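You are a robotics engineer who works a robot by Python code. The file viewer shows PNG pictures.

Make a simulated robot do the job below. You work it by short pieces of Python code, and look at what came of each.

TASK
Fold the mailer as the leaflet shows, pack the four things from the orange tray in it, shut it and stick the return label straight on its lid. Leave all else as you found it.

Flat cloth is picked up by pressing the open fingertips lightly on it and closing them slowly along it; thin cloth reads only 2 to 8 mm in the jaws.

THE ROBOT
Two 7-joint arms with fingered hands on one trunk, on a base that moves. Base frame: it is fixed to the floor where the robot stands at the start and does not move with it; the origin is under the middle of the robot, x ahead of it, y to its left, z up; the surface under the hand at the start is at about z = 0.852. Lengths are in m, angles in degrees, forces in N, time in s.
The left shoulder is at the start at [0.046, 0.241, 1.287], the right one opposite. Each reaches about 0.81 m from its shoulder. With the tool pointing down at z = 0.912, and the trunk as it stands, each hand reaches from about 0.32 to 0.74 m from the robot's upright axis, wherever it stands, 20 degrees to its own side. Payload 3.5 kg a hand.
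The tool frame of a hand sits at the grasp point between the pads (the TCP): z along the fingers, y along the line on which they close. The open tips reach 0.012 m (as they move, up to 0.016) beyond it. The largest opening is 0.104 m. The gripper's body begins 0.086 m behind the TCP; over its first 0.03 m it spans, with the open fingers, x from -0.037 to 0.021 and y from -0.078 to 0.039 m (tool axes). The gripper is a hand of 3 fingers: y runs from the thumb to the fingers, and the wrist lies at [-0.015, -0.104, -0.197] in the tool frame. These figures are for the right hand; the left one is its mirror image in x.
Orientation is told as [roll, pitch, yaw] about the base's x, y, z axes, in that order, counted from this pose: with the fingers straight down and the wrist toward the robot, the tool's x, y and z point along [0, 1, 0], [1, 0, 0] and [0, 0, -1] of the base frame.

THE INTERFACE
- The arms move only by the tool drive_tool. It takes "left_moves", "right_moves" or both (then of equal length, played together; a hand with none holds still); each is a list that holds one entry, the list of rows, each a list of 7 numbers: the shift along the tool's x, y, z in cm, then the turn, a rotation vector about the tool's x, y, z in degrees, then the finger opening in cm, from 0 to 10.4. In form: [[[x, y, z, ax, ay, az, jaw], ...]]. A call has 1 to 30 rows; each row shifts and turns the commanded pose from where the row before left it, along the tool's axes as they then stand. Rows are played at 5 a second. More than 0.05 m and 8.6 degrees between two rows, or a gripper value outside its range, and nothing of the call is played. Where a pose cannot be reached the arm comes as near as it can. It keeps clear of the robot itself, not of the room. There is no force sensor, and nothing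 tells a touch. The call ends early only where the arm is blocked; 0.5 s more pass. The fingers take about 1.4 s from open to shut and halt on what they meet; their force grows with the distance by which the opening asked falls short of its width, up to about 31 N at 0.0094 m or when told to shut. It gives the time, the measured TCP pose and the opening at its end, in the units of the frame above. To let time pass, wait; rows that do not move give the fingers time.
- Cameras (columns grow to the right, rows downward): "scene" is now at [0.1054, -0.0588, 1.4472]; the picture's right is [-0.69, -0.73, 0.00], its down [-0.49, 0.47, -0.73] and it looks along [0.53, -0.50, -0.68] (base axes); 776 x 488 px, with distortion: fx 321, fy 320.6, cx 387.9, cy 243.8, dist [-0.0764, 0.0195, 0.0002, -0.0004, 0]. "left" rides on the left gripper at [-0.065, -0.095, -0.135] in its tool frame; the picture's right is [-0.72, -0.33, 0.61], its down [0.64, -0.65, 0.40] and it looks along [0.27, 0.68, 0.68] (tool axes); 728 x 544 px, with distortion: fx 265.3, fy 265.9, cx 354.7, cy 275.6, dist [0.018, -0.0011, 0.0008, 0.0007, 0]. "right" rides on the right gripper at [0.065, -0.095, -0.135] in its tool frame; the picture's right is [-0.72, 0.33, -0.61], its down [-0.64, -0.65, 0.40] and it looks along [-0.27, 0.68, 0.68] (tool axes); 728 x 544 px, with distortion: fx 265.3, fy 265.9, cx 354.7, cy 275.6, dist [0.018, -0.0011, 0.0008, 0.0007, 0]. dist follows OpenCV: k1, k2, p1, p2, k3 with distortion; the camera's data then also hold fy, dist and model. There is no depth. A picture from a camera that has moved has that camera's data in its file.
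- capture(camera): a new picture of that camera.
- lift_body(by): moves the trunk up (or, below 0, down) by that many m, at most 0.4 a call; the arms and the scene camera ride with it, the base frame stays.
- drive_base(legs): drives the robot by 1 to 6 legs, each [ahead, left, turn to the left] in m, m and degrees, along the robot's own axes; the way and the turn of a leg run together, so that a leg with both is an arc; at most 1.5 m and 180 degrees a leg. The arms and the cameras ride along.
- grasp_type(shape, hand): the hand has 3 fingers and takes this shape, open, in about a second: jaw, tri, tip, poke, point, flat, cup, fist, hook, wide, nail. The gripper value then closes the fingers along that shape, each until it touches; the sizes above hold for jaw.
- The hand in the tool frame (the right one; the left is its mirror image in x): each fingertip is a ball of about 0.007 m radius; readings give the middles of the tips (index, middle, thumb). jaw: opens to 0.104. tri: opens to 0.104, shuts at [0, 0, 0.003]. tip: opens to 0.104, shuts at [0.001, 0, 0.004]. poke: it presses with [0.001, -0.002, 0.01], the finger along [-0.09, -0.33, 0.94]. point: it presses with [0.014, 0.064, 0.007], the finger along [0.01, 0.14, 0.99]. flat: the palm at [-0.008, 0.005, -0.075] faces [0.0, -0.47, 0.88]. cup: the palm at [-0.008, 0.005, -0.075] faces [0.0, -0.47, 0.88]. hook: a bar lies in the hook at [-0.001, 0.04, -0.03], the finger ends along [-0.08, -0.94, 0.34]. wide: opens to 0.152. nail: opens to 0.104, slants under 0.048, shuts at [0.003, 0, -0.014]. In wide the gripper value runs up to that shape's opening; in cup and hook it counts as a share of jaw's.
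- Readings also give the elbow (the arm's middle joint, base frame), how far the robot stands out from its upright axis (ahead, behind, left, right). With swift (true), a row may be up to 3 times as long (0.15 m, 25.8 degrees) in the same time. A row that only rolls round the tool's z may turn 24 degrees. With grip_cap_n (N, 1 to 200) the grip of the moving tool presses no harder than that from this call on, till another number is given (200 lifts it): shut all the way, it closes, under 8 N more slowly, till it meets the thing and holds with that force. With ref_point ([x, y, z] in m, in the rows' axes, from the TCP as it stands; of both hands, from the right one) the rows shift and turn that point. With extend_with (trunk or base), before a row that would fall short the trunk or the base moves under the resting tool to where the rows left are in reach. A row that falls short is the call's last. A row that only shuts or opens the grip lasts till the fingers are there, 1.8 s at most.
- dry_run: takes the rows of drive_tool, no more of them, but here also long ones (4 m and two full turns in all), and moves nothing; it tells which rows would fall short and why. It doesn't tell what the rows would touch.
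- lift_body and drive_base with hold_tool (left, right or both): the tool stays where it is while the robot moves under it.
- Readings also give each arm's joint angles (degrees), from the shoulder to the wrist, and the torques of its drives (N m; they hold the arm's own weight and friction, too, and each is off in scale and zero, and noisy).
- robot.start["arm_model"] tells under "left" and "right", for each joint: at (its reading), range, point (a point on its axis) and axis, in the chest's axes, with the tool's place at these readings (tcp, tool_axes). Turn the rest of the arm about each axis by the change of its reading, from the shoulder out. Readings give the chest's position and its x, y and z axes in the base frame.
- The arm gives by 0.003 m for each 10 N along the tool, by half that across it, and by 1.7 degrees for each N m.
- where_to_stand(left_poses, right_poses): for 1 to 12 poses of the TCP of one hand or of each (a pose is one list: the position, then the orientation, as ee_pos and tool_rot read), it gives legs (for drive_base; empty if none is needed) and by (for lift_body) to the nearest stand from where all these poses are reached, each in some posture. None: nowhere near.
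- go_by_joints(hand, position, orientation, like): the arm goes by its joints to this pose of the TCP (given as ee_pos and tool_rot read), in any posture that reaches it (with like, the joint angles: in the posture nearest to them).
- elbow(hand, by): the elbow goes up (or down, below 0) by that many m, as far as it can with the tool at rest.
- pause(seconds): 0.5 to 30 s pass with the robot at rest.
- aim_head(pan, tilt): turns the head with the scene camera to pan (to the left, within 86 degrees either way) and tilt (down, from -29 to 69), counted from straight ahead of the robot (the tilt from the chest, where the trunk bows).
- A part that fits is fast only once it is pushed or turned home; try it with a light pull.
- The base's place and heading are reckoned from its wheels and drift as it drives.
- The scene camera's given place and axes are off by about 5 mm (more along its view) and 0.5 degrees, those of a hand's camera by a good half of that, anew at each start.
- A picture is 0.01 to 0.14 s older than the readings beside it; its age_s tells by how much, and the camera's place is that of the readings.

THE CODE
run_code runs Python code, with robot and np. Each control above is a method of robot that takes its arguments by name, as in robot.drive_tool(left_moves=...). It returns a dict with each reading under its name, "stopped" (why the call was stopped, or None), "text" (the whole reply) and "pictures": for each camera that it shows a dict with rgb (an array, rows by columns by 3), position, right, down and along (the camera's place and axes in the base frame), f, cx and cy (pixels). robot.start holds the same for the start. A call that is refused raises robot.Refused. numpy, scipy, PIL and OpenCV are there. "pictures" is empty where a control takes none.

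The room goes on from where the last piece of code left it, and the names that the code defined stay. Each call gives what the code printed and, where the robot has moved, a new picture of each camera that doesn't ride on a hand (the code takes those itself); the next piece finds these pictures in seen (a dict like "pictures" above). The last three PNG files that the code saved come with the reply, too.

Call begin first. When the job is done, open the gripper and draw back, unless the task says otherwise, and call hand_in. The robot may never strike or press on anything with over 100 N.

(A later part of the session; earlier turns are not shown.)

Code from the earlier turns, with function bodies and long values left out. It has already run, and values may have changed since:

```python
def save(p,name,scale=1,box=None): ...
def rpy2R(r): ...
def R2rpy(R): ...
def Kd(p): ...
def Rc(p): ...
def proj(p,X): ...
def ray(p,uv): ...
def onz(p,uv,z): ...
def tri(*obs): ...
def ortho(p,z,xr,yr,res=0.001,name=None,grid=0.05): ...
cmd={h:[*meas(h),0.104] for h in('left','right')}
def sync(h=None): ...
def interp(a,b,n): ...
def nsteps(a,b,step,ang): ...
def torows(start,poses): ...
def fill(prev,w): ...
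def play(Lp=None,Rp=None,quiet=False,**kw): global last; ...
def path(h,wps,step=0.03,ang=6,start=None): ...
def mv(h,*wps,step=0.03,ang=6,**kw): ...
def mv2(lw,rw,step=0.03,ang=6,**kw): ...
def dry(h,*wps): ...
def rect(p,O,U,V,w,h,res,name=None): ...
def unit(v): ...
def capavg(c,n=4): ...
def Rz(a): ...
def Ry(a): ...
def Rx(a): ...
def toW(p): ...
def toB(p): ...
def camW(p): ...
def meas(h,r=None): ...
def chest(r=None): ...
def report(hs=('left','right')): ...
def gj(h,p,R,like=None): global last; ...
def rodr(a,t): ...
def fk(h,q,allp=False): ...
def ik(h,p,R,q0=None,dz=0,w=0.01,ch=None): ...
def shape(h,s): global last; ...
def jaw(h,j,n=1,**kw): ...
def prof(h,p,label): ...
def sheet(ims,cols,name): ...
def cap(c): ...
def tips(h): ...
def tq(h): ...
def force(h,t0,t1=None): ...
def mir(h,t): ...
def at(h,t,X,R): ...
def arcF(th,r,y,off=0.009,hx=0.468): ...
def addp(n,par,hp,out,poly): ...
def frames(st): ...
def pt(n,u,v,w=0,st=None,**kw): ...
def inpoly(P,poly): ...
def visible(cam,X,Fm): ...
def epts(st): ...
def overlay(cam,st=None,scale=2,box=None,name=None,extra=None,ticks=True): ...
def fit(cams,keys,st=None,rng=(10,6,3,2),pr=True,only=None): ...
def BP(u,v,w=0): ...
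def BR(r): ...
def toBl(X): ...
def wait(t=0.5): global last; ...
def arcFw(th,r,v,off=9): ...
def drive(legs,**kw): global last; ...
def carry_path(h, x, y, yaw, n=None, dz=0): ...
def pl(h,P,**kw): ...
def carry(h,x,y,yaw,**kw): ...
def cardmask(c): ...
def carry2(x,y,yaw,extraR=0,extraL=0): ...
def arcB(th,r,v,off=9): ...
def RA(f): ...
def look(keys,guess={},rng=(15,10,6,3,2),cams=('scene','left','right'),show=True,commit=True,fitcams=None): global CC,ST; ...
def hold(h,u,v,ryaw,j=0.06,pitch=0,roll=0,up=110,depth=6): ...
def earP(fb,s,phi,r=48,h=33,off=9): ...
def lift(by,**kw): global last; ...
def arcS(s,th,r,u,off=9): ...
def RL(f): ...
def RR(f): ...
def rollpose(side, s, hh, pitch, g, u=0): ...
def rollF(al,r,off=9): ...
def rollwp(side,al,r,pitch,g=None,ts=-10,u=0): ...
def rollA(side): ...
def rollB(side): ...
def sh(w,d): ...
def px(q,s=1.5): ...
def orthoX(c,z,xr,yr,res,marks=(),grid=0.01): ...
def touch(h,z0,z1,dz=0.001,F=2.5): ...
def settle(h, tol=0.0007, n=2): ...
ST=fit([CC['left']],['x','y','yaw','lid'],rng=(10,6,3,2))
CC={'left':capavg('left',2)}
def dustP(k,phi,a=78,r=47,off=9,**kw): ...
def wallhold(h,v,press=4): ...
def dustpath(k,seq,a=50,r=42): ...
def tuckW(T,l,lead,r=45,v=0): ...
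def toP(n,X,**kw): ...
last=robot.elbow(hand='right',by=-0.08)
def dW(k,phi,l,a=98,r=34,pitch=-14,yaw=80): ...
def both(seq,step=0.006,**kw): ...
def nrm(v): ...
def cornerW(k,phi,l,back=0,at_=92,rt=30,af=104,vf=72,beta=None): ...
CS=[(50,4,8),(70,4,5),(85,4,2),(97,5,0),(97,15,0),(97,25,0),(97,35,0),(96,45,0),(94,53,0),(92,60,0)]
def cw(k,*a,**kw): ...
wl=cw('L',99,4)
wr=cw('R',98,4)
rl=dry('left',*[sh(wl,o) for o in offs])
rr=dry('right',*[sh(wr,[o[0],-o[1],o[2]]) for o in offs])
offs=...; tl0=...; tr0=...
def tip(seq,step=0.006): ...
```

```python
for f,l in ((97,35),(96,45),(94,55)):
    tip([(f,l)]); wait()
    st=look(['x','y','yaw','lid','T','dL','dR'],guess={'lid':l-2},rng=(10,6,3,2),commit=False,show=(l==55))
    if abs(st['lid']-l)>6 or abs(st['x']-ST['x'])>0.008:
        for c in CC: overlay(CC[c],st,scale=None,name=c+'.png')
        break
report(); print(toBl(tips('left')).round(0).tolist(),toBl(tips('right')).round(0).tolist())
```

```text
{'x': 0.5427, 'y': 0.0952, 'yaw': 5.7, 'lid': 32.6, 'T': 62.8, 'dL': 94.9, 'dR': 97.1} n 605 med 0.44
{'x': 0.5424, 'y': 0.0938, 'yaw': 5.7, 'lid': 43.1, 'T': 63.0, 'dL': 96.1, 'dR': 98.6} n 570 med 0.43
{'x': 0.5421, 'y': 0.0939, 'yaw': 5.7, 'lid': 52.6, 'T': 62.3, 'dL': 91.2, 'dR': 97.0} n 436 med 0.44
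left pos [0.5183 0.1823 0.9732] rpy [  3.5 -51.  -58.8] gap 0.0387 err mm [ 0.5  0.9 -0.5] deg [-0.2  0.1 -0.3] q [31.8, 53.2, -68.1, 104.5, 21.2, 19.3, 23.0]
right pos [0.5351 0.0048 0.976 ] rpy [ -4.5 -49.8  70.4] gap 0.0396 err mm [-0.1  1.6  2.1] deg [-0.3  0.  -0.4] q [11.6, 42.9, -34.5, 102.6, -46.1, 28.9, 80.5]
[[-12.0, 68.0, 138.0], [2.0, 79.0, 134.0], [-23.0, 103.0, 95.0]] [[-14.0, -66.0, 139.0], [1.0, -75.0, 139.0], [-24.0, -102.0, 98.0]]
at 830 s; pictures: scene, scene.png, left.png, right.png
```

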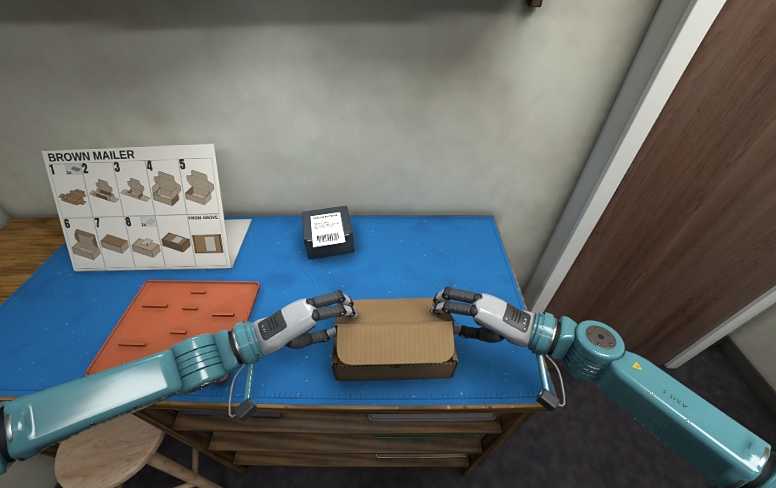

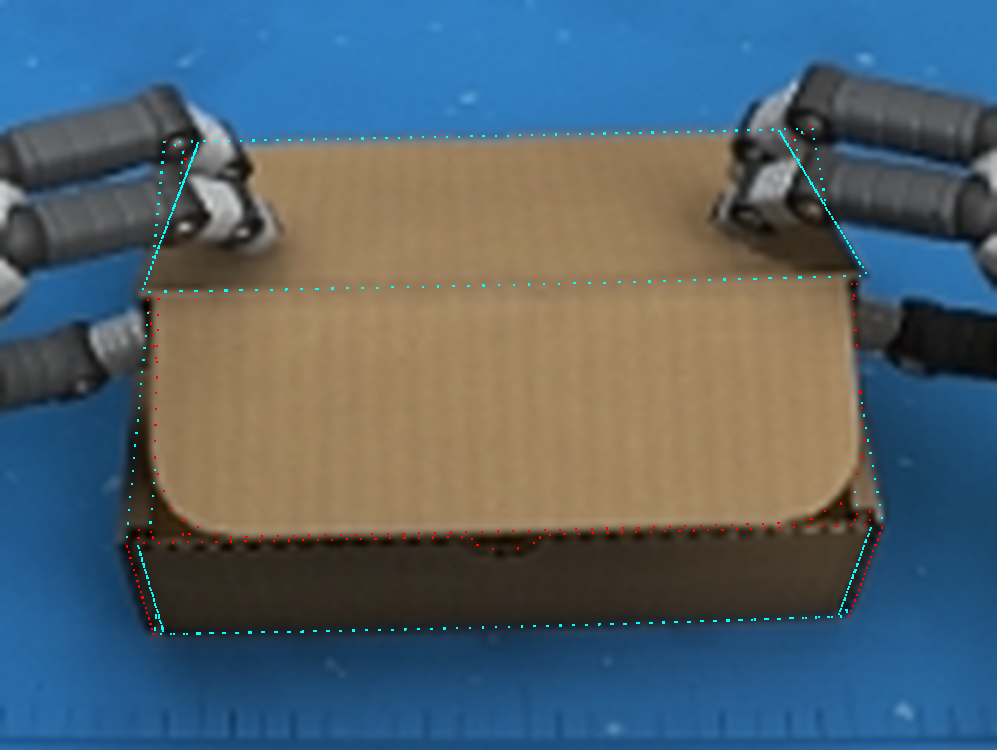

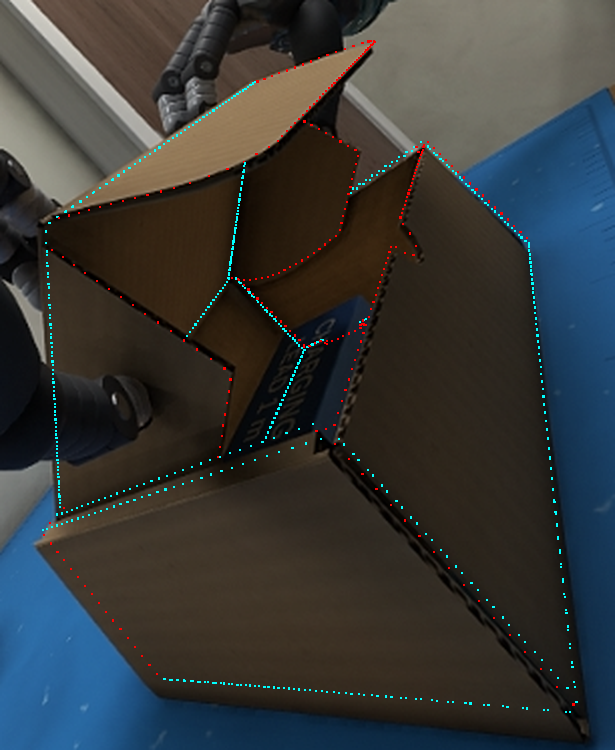

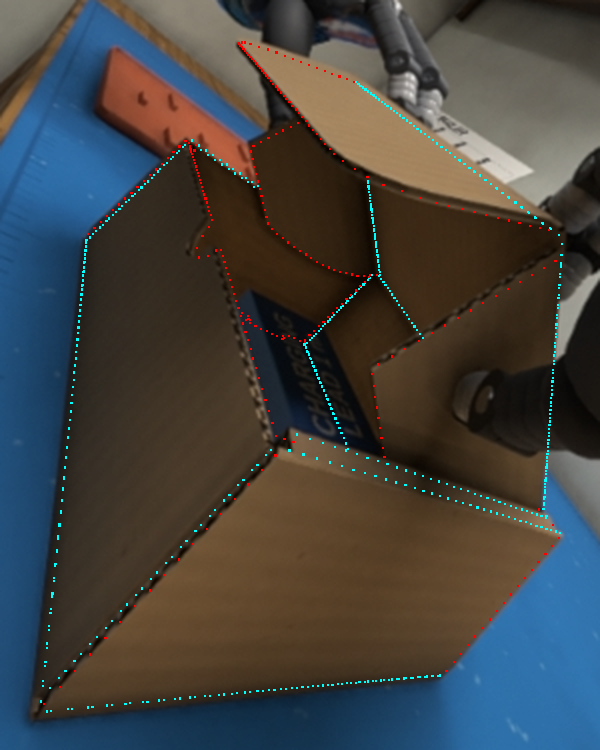

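```python
ST.update(x=0.5425,y=0.094,yaw=5.7)
wl=cw('L',92,62); wr=cw('R',90,62)
mv2([wl],[wr],step=0.005,ang=3,quiet=True); wait()
print(toBl(tips('left')).round(0).tolist(),toBl(tips('right')).round(0).tolist())
wl=sh(wl,[0,7,0]); wr=sh(wr,[0,-7,0]); mv2([wl],[wr],step=0.004,quiet=True); wait()
st=look(['x','y','yaw','lid','T'],guess={'lid':60,'dL':88,'dR':88},rng=(10,6,3,2),commit=False,show=False)
for d in (6,14):
    o=np.array([0.5,0,0.87])*d
    mv2([sh(wl,o)],[sh(wr,o)],step=0.003,quiet=True); wait()
    st=look(['x','y','yaw','lid','T'],guess=st,rng=(10,6,3,2),commit=False,show=d==14)
    print(toP('lid',tips('left')[0],**st).round(0),toP('lid',tips('right')[0],**st).round(0))
```

```text
[[-21.0, 69.0, 125.0], [-7.0, 79.0, 124.0], [-26.0, 106.0, 83.0]] [[-23.0, -69.0, 126.0], [-7.0, -75.0, 128.0], [-28.0, -106.0, 85.0]]
{'x': 0.541, 'y': 0.095, 'yaw': 5.9, 'lid': 60.0, 'T': 62.6} n 353 med 0.44
{'x': 0.5422, 'y': 0.0946, 'yaw': 5.5, 'lid': 58.4, 'T': 61.7} n 353 med 0.44
[245.  76.  -7.] [246. -76.  -9.]
{'x': 0.5429, 'y': 0.0949, 'yaw': 5.5, 'lid': 56.2, 'T': 78.1} n 295 med 0.49
[247.  73. -10.] [247. -76. -13.]
at 836 s; pictures: scene, scene.png, left.png, right.png
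```

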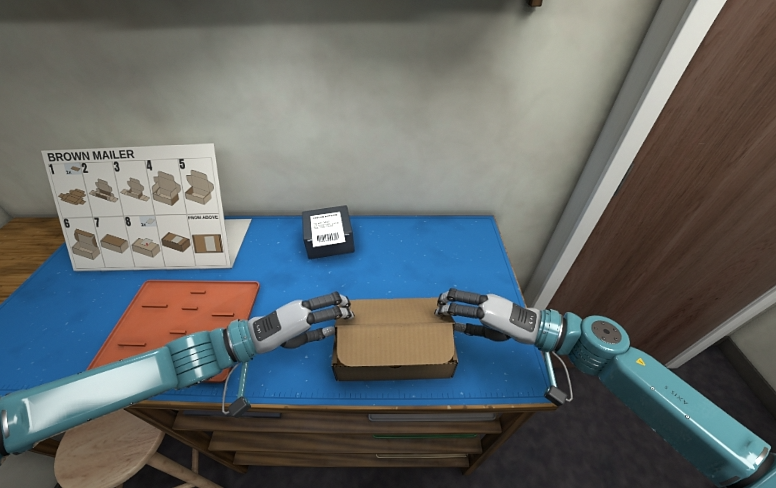

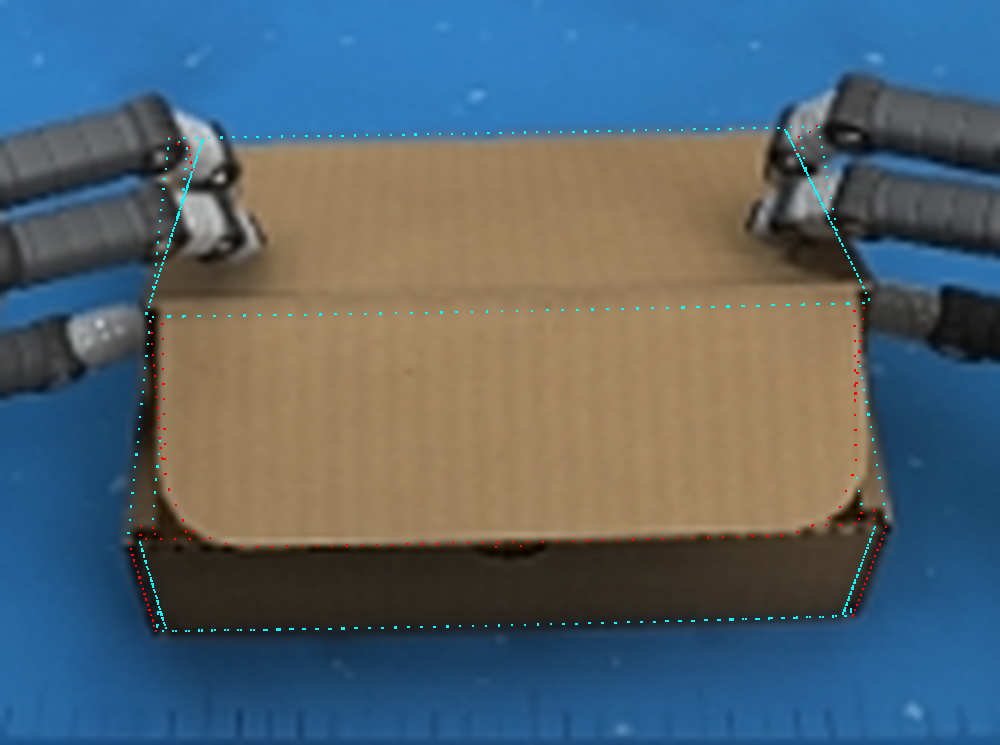

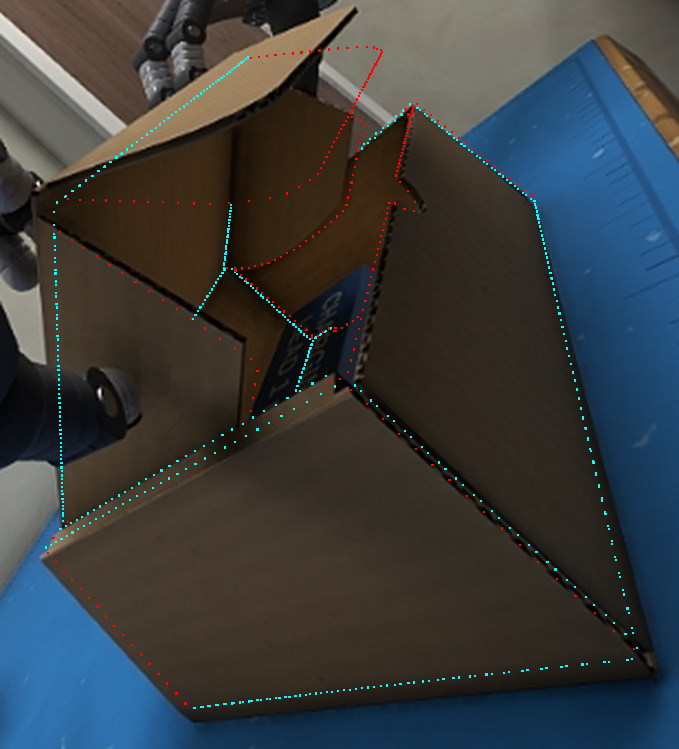

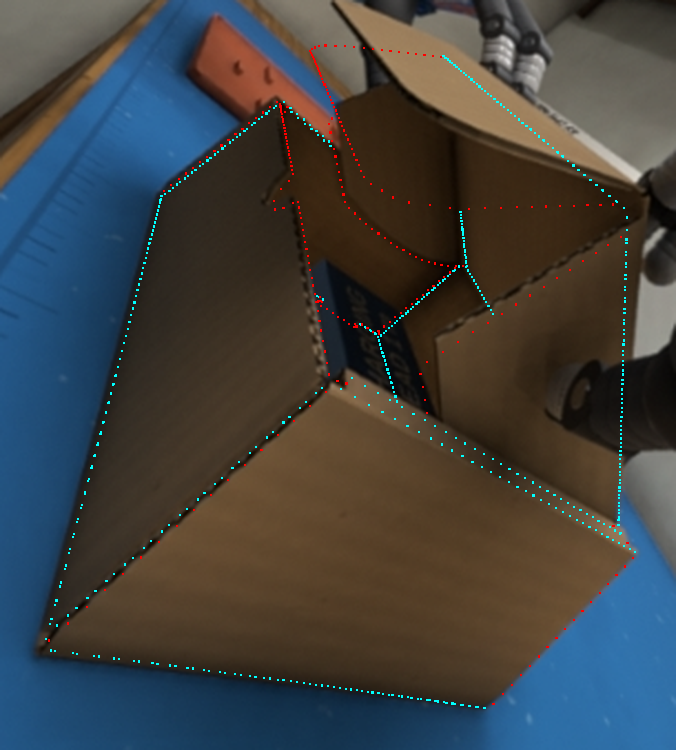

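```python
wl=sh(cw('L',92,59),[0,6,0]); wr=sh(cw('R',90,59),[0,-7,0])
mv2([wl],[wr],step=0.004,ang=3,quiet=True); wait()
look(['x','y','yaw','lid','T'],guess={'lid':57,'T':62,'dL':88,'dR':88},rng=(6,3,2),show=False)
def frontW(T,l,r=38,vt=-30,D=0.072,af=110,up=0,toff=9):
    Pt=pt('T',270.5+r,vt,-toff,lid=l,T=T); Rl,_=frames({**ST,'lid':l})['lid']; nh=Rl[:,2]; d=0
    for _ in range(4):
        P0=pt('lid',137+af,vt,-9-up,lid=l)-nh*d; dv=np.sqrt(max(D**2-np.sum((P0-Pt)**2),0)); Pf=P0+Rl[:,1]*dv
        y=nrm(Pf-Pt); z=np.array([0,0,-1.]); z=nrm(z-y*(z@y)); x=np.cross(y,z); R=np.c_[x,y,z]
        d=max((R@[o,0,0])@nh for o in(0.0065,-0.0105))
    return ((Pf+Pt)/2+y*0.0005-z*0.0032,R,D-0.015)
FS=[(55,57),(70,57),(85,57),(98,57),(108,58),(108,63),(107,68),(105,73)]
WF=[frontW(*s) for s in FS]
for w in WF: print(toBl(w[0]).round(0),np.round(R2rpy(w[1])),toBl(w[0]+w[1]@[0,-0.0365,0.003]).round(0),toBl(w[0]+w[1]@[0,0.0355,0.003]).round(0),(w[0]+w[1]@[-0.015,-0.104,-0.197]).round(3))
out=[sh(wr,[5,-30,15]),sh(wr,[0,-45,70]),sh(WF[0],[0,-60,45]),sh(WF[0],[0,0,25])]
r=dry('right',*out,*WF)
```

```text
{'x': 0.5422, 'y': 0.0946, 'yaw': 6.1, 'lid': 58.0, 'T': 61.1} n 371 med 0.23
[-49. -13. 139.] [ 0. -2. 33.] [-81. -30. 135.] [-17.   3. 137.] [0.412 0.004 1.188]
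[-48. -12. 134.] [  0. -10.  36.] [-78. -30. 125.] [-17.   6. 137.] [ 0.396 -0.015  1.166]
[-45. -10. 130.] [  0. -17.  41.] [-73. -30. 116.] [-17.  10. 137.] [ 0.391 -0.035  1.143]
[-42.  -9. 127.] [  0. -22.  47.] [-67. -30. 110.] [-17.  14. 137.] [ 0.396 -0.054  1.124]
[-41.  -7. 123.] [  0. -26.  53.] [-62. -30. 104.] [-18.  17. 136.] [ 0.406 -0.07   1.108]
[-45.  -7. 113.] [ -0. -30.  55.] [-65. -30.  92.] [-24.  17. 128.] [ 0.404 -0.08   1.088]
[-48.  -7. 103.] [  0. -32.  57.] [-67. -30.  81.] [-29.  17. 119.] [ 0.403 -0.088  1.069]
[-52.  -8.  92.] [ -0. -35.  59.] [-69. -30.  69.] [-33.  17. 110.] [ 0.403 -0.095  1.051]
every row is in reach
right fingertips at the last pose, as now bent (base frame): [[0.236, -0.491, 0.96], [0.244, -0.505, 0.96], [0.198, -0.518, 0.93]]
at 838 s; pictures: scene
```

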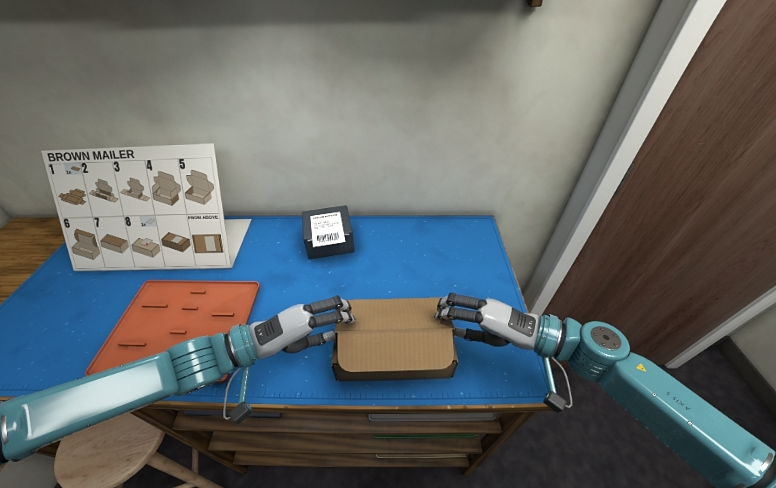

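```python
FS=[(55,57.5),(70,57.5),(85,57.5),(98,57.5),(109,58),(109,63),(108,69)]
WF=[frontW(*s,r=35) for s in FS]
mv('right',sh(wr,[5,-30,15]),sh(wr,[0,-45,70]),step=0.015,quiet=True); jaw('right',0.057,quiet=True)
mv('right',sh(WF[0],[0,-60,45]),sh(WF[0],[0,0,25]),quiet=True); wait()
look(['x','y','yaw','lid','T'],rng=(6,3,2),show=False)
WF=[frontW(*s,r=35) for s in FS]
mv('right',sh(WF[0],[0,0,8]),step=0.008,quiet=True); mv('right',WF[0],step=0.003); wait()
look(['x','y','yaw','lid','T'],rng=(6,3,2))
print(toP('lid',tips('right')[:2]).round(0),toP('T',tips('right')[2]).round(0),toP('lid',tips('left')[:2]).round(0))
```

```text
{'x': 0.5412, 'y': 0.0957, 'yaw': 6.3, 'lid': 57.9, 'T': 61.9} n 311 med 0.38
right pos [0.4942 0.0818 0.993 ] rpy [ 0.1 -1.1 37.5] gap 0.0548 err mm [-0.5  2.3 -0.4] deg [-0.   0.2 -0.2] q [65.7, 30.2, -84.5, 123.8, 32.4, -75.6, 60.4]
{'x': 0.5433, 'y': 0.0948, 'yaw': 6.1, 'lid': 58.4, 'T': 60.3} n 315 med 0.46
[[251.  15.  -9.]
 [243.   1. -13.]] [304. -26. -14.] [[246.  74.  -7.]
 [234.  82. -17.]]
at 848 s; pictures: scene, scene.png, left.png, right.png
```

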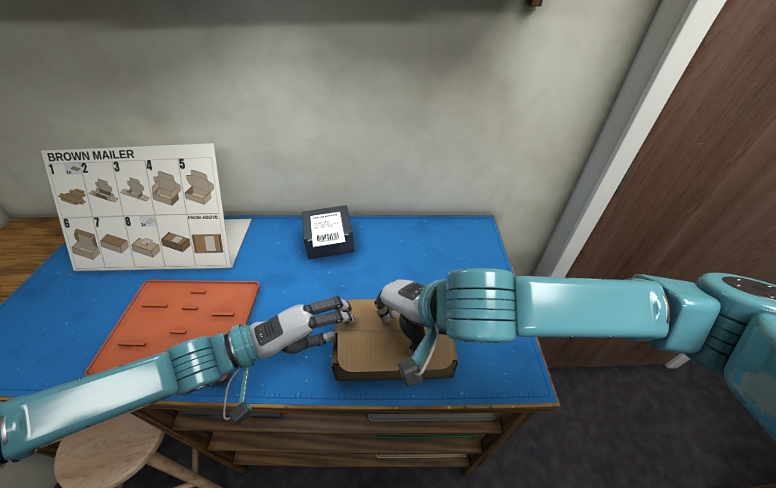

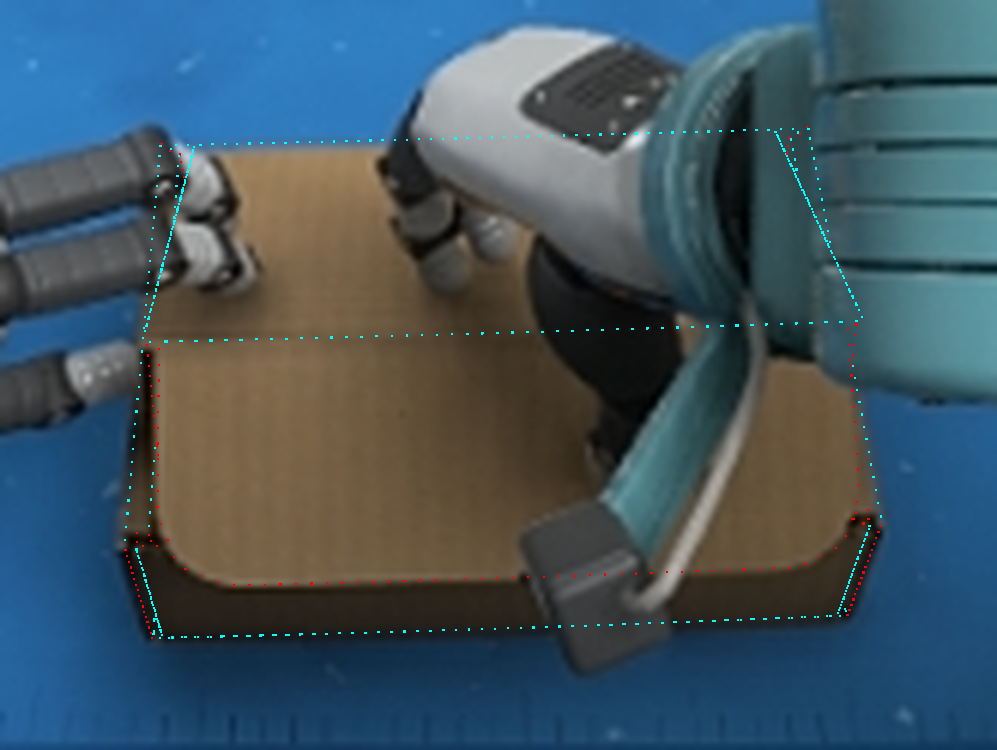

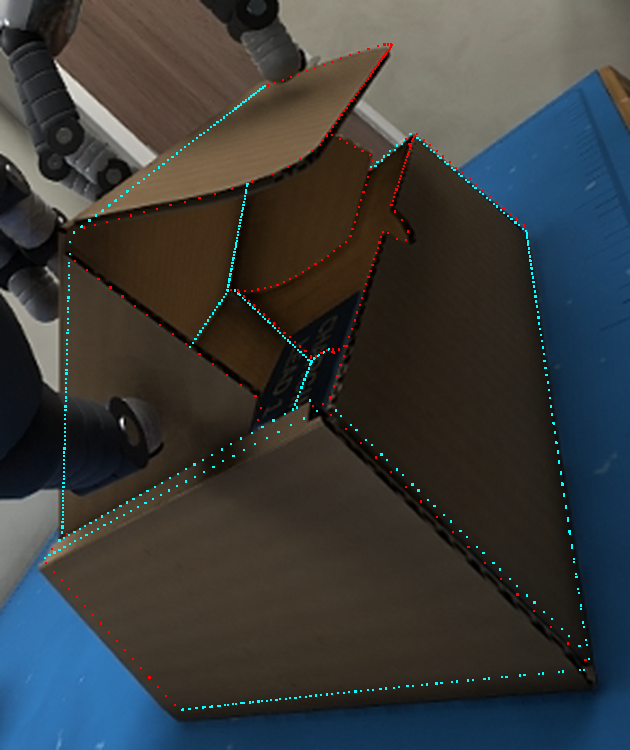

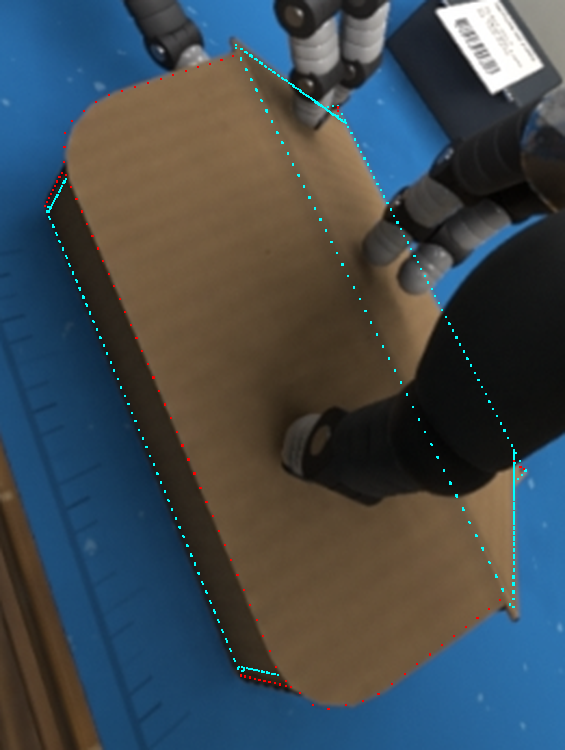

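```python
RB=BR([0,0,-87])
lw=[sh(cmd['left'],[5,30,15]),sh(cmd['left'],[20,70,40]),(BP(70,200,130),BR([0,-20,-78]),0.104),(BP(97,110,115),RB),(BP(97,0,110),),(BP(95,0,46),),(BP(84,0,46),)]
r=dry('left',*lw)
if 'every row' in r['text']:
    mv('left',*lw[:2],step=0.012,quiet=True); mv('left',*lw[2:5],quiet=True); mv('left',lw[5],step=0.015,quiet=True); wait()
    tl0=tq('left'); mv('left',lw[6],step=0.003); wait(); print(force('left',tl0).round(1),toBl(tips('left')).round(0).tolist())
    look(['x','y','yaw','lid','T'],rng=(6,3,2))
```

```text
every row is in reach
left fingertips at the last pose, as now bent (base frame): [[0.33, -0.578, 0.896], [0.346, -0.584, 0.896], [0.354, -0.529, 0.897]]
left pos [0.6263 0.1038 0.9005] rpy [  0.   -0.2 -81. ] gap 0.0961 err mm [-0.5  0.1 -0.5] deg [-0.2 -0.  -0.1] q [84.3, 6.7, -120.9, 52.4, -35.9, 36.6, 110.6]
[-0.2  1.1  1.2] [[81.0, -59.0, 43.0], [98.0, -58.0, 42.0], [79.0, 60.0, 44.0]]
{'x': 0.5428, 'y': 0.0948, 'yaw': 6.1, 'lid': 57.2, 'T': 59.8} n 183 med 0.46
at 860 s; pictures: scene, scene.png, left.png, right.png
```

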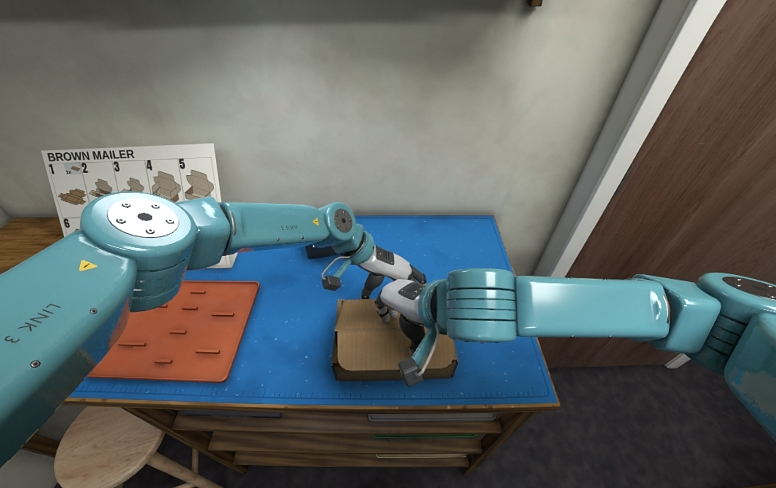

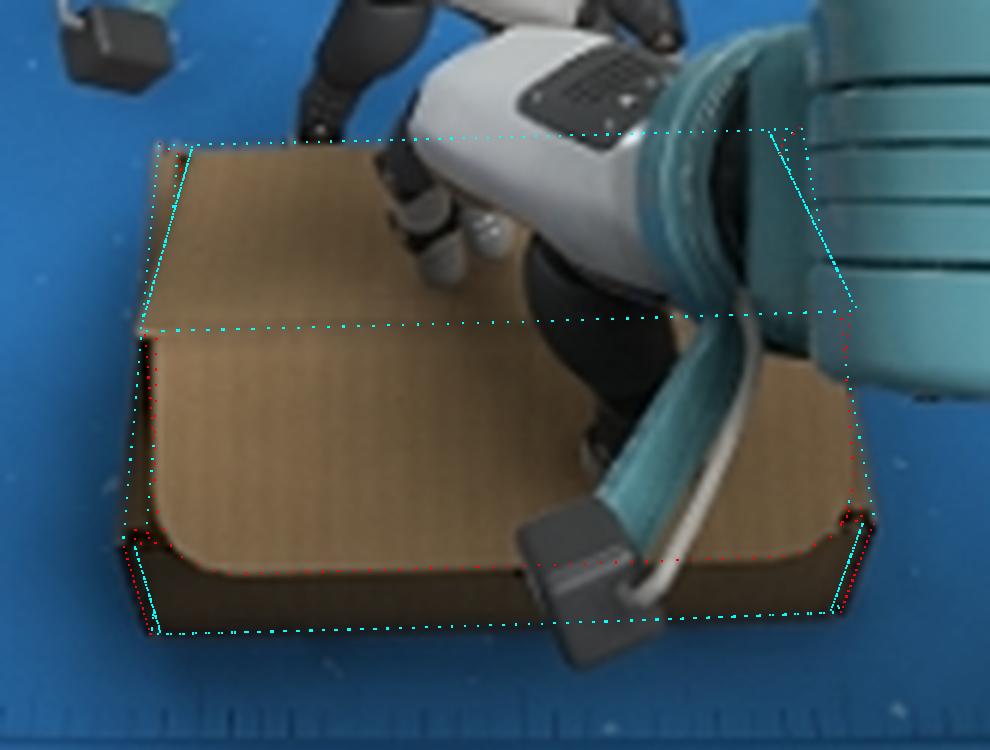

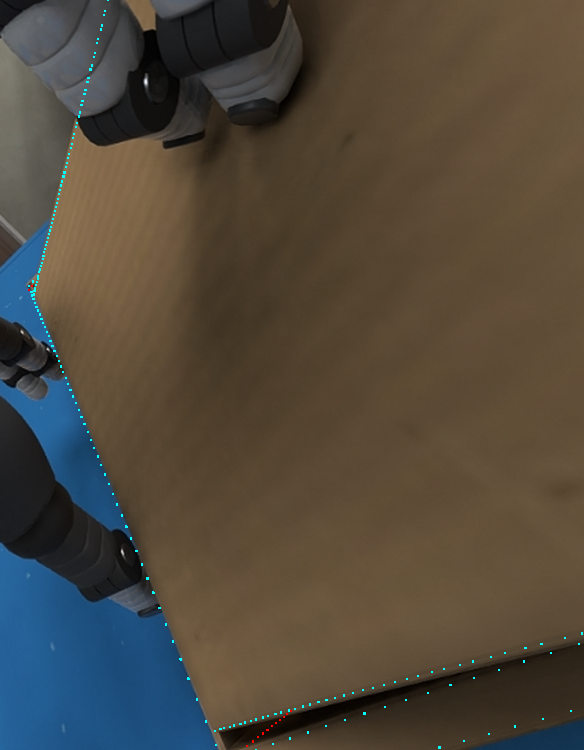

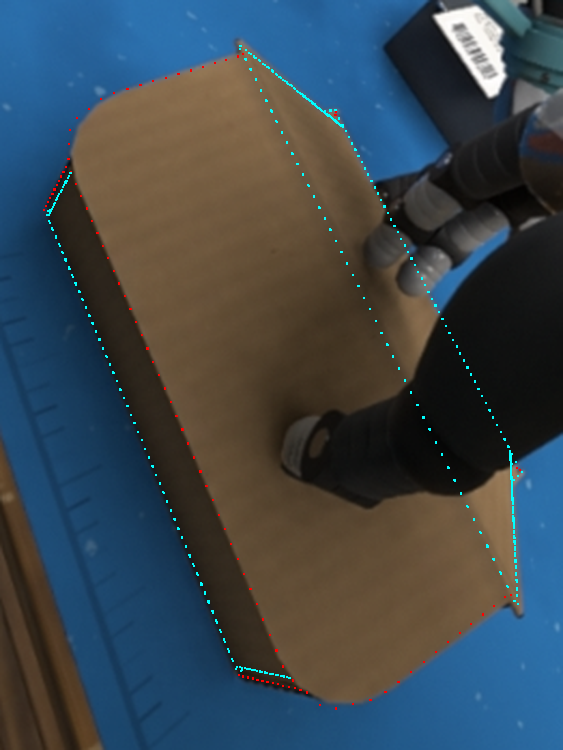

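```python
FS=[(70,57),(85,57),(98,57),(110,57)]
for s in FS:
    mv('right',frontW(*s,r=35),step=0.004,ang=3,quiet=True); wait()
    st=look(['x','y','yaw','lid','T'],guess={'lid':57,'T':s[0]-3},rng=(10,6,3,2),commit=False,show=s[0]==110)
    print('  tip',toBl(pt('T',333,0,0,st=st)).round(0),'thumb',toP('T',tips('right')[2],**st).round(0),force('left',tl0).round(1))
    if st['lid']>63:
        for c in CC: overlay(CC[c],st,scale=None,name=c+'.png')
        break
```

```text
{'x': 0.5449, 'y': 0.0952, 'yaw': 5.8, 'lid': 58.1, 'T': 63.6} n 192 med 0.27
  tip [-95.   1. 105.] thumb [306. -29. -10.] [0.2 1.1 0.8]
{'x': 0.5417, 'y': 0.0953, 'yaw': 5.9, 'lid': 57.5, 'T': 82.0} n 216 med 0.39
  tip [-85.   1.  92.] thumb [304. -30. -10.] [-0.1  1.2  1.1]
{'x': 0.5431, 'y': 0.0957, 'yaw': 6.0, 'lid': 57.7, 'T': 92.7} n 308 med 0.48
  tip [-74.   1.  85.] thumb [305. -29. -11.] [-0.1  0.6  0.5]
{'x': 0.5468, 'y': 0.0957, 'yaw': 6.4, 'lid': 58.5, 'T': 100.5} n 314 med 0.44
  tip [-63.  -0.  79.] thumb [304. -29. -10.] [0.5 1.3 1. ]
at 880 s; pictures: scene, scene.png, left.png, right.png
```

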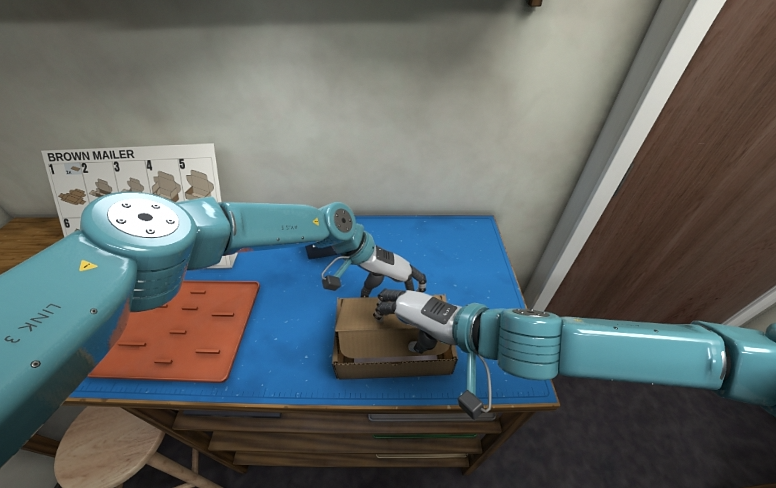

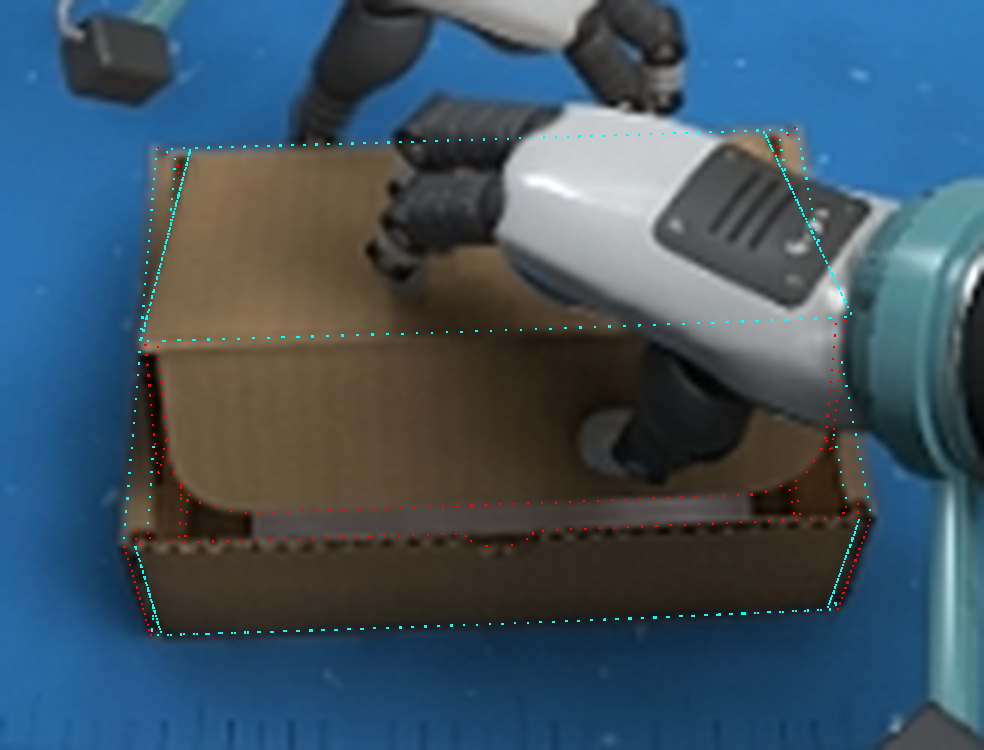

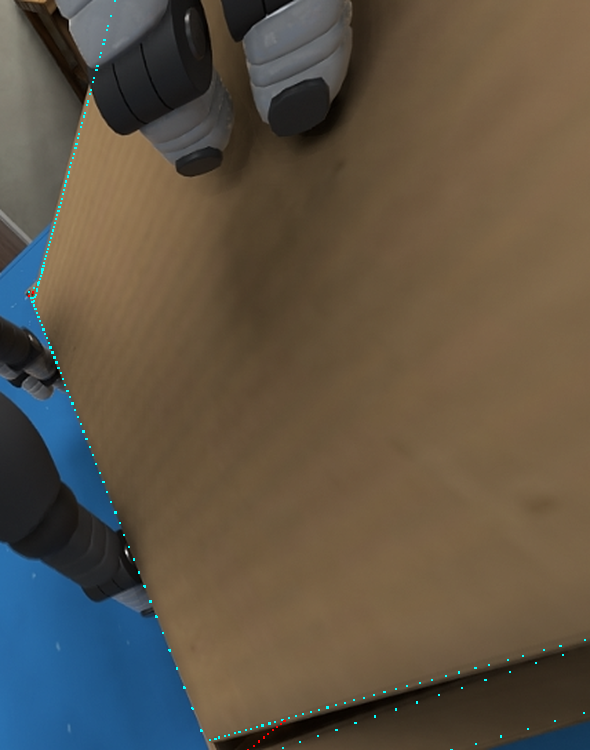

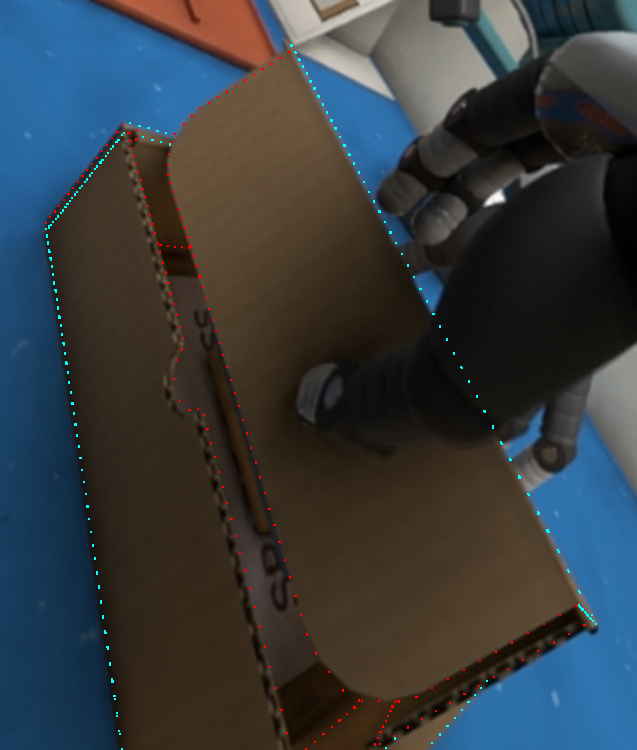

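```python
ST=st
for s in [(108,58.5),(108,62)]:
    mv('right',frontW(*s,r=35),step=0.003,ang=3,quiet=True); wait()
    st=look(['x','y','yaw','lid','T'],guess={'lid':s[1]+0.5,'T':s[0]-3},rng=(6,3,2),commit=False,show=s[1]==62)
    tp=(pt('T',333,0,0,st=st)-[st['x'],st['y'],0.855])@Rz(st['yaw'])*1000
    print('  tip',tp.round(0),'thumb',toP('T',tips('right')[2],**st).round(0),force('left',tl0).round(1))
```

```text
{'x': 0.5466, 'y': 0.0951, 'yaw': 6.6, 'lid': 58.3, 'T': 103.7} n 315 med 0.43
  tip [-64.  -0.  78.] thumb [306. -28.  -8.] [0.7 1.2 0.8]
{'x': 0.5471, 'y': 0.0955, 'yaw': 6.3, 'lid': 60.8, 'T': 103.9} n 275 med 0.39
  tip [-64.   0.  72.] thumb [308. -28.  -9.] [0.7 0.8 0.8]
at 889 s; pictures: scene, scene.png, left.png, right.png
```

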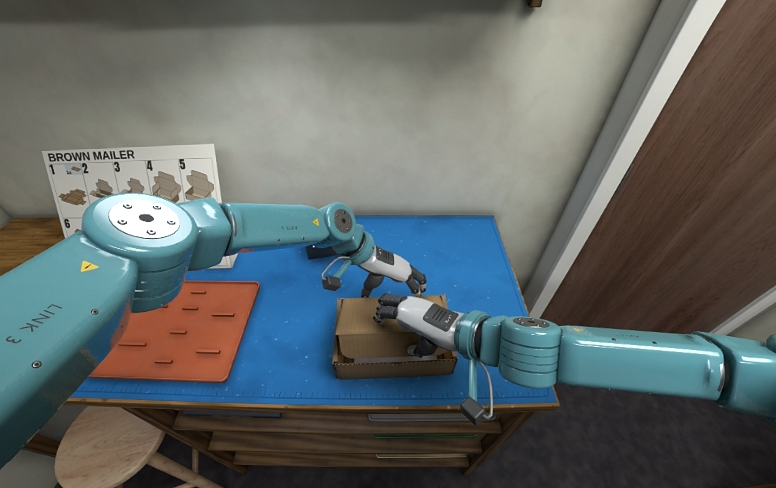

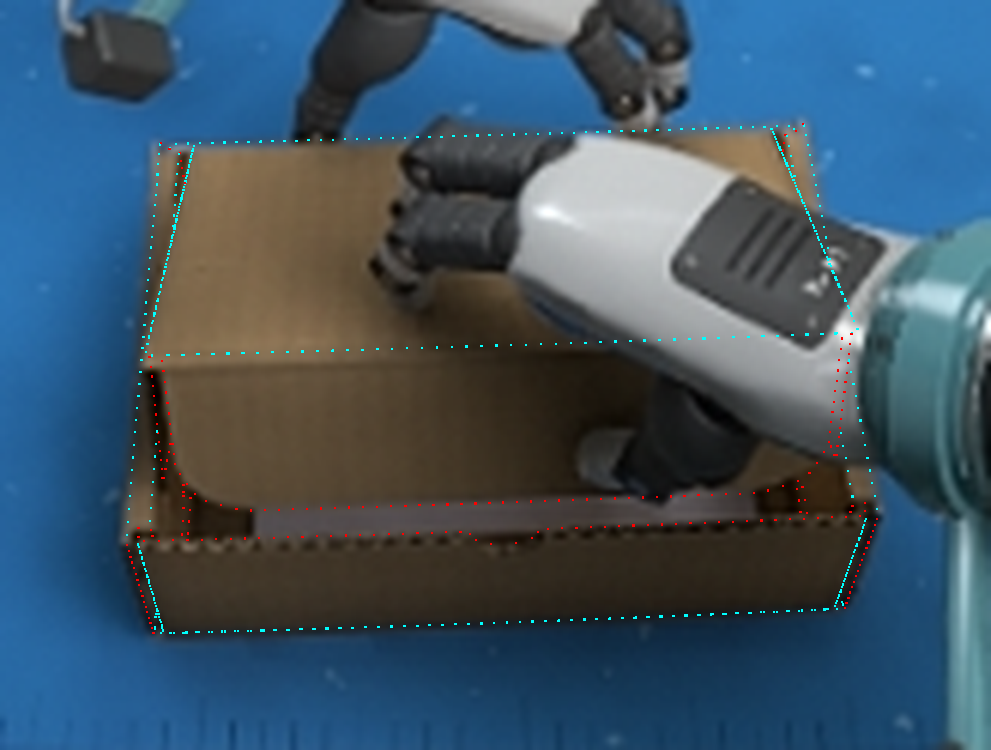

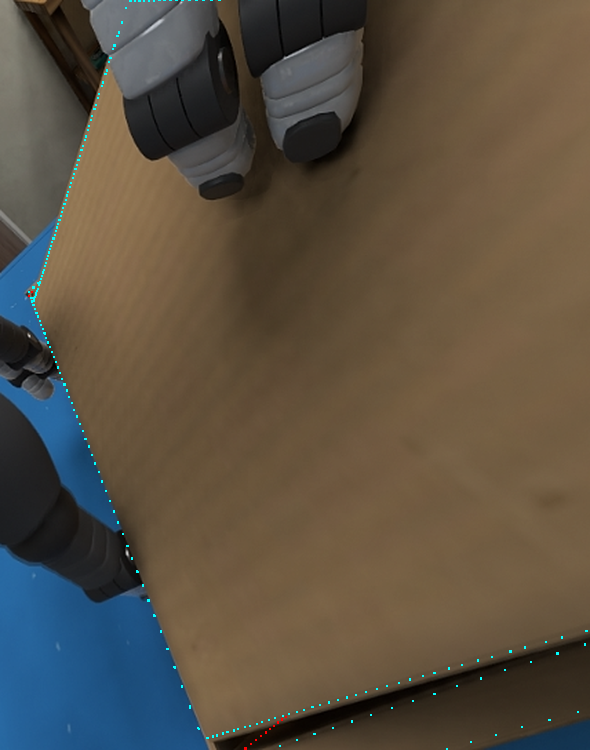

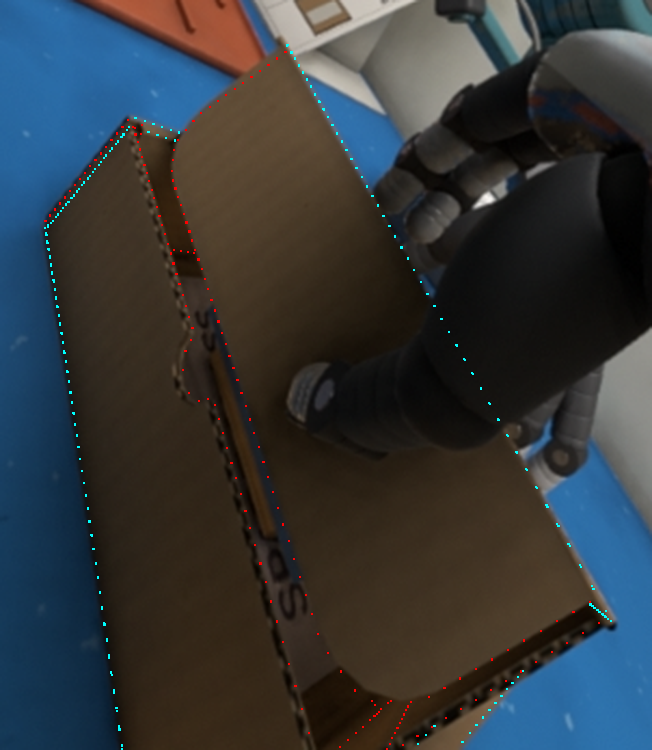

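```python
tr0=tq('right')
for s in [(109,65),(108.5,69)]:
    mv('right',frontW(*s,r=35),step=0.003,ang=3,quiet=True); wait()
    st=look(['x','y','yaw','lid','T'],guess={'lid':s[1]-1,'T':s[0]-4},rng=(6,3,2),commit=False,show=s[1]==69)
    tp=(pt('T',333,0,0,st=st)-[st['x'],st['y'],0.855])@Rz(st['yaw'])*1000
    print('  tip',tp.round(0),'thumb',toBl(tips('right')[2]).round(0),force('left',tl0).round(1),force('right',tr0).round(1))
report()
```

```text
{'x': 0.5475, 'y': 0.096, 'yaw': 6.4, 'lid': 66.2, 'T': 107.4} n 274 med 0.43
  tip [-60.   0.  59.] thumb [-64. -29.  92.] [0.6 1.1 1.3] [ 2.3  1.9 -0.3]
{'x': 0.5468, 'y': 0.0963, 'yaw': 5.8, 'lid': 66.5, 'T': 101.0} n 210 med 0.5
  tip [-67.  -0.  60.] thumb [-68. -25.  82.] [0.7 1.5 1.2] [ 1.7  1.5 -0.3]
left pos [0.6262 0.1037 0.9006] rpy [ -0.1  -0.3 -80.9] gap 0.0918 err mm [-0.6  0.1 -0.4] deg [-0.3  0.1  0. ] q [84.0, 6.6, -120.8, 51.9, -35.9, 36.8, 110.3]
right pos [0.4978 0.0873 0.9569] rpy [  0.  -30.   60.7] gap 0.0535 err mm [-1.6  2.8 -0.2] deg [-0.3  0.1  0.1] q [49.2, 45.4, -85.8, 118.1, -0.6, -22.4, 55.2]
at 900 s; pictures: scene, scene.png, left.png, right.png
```

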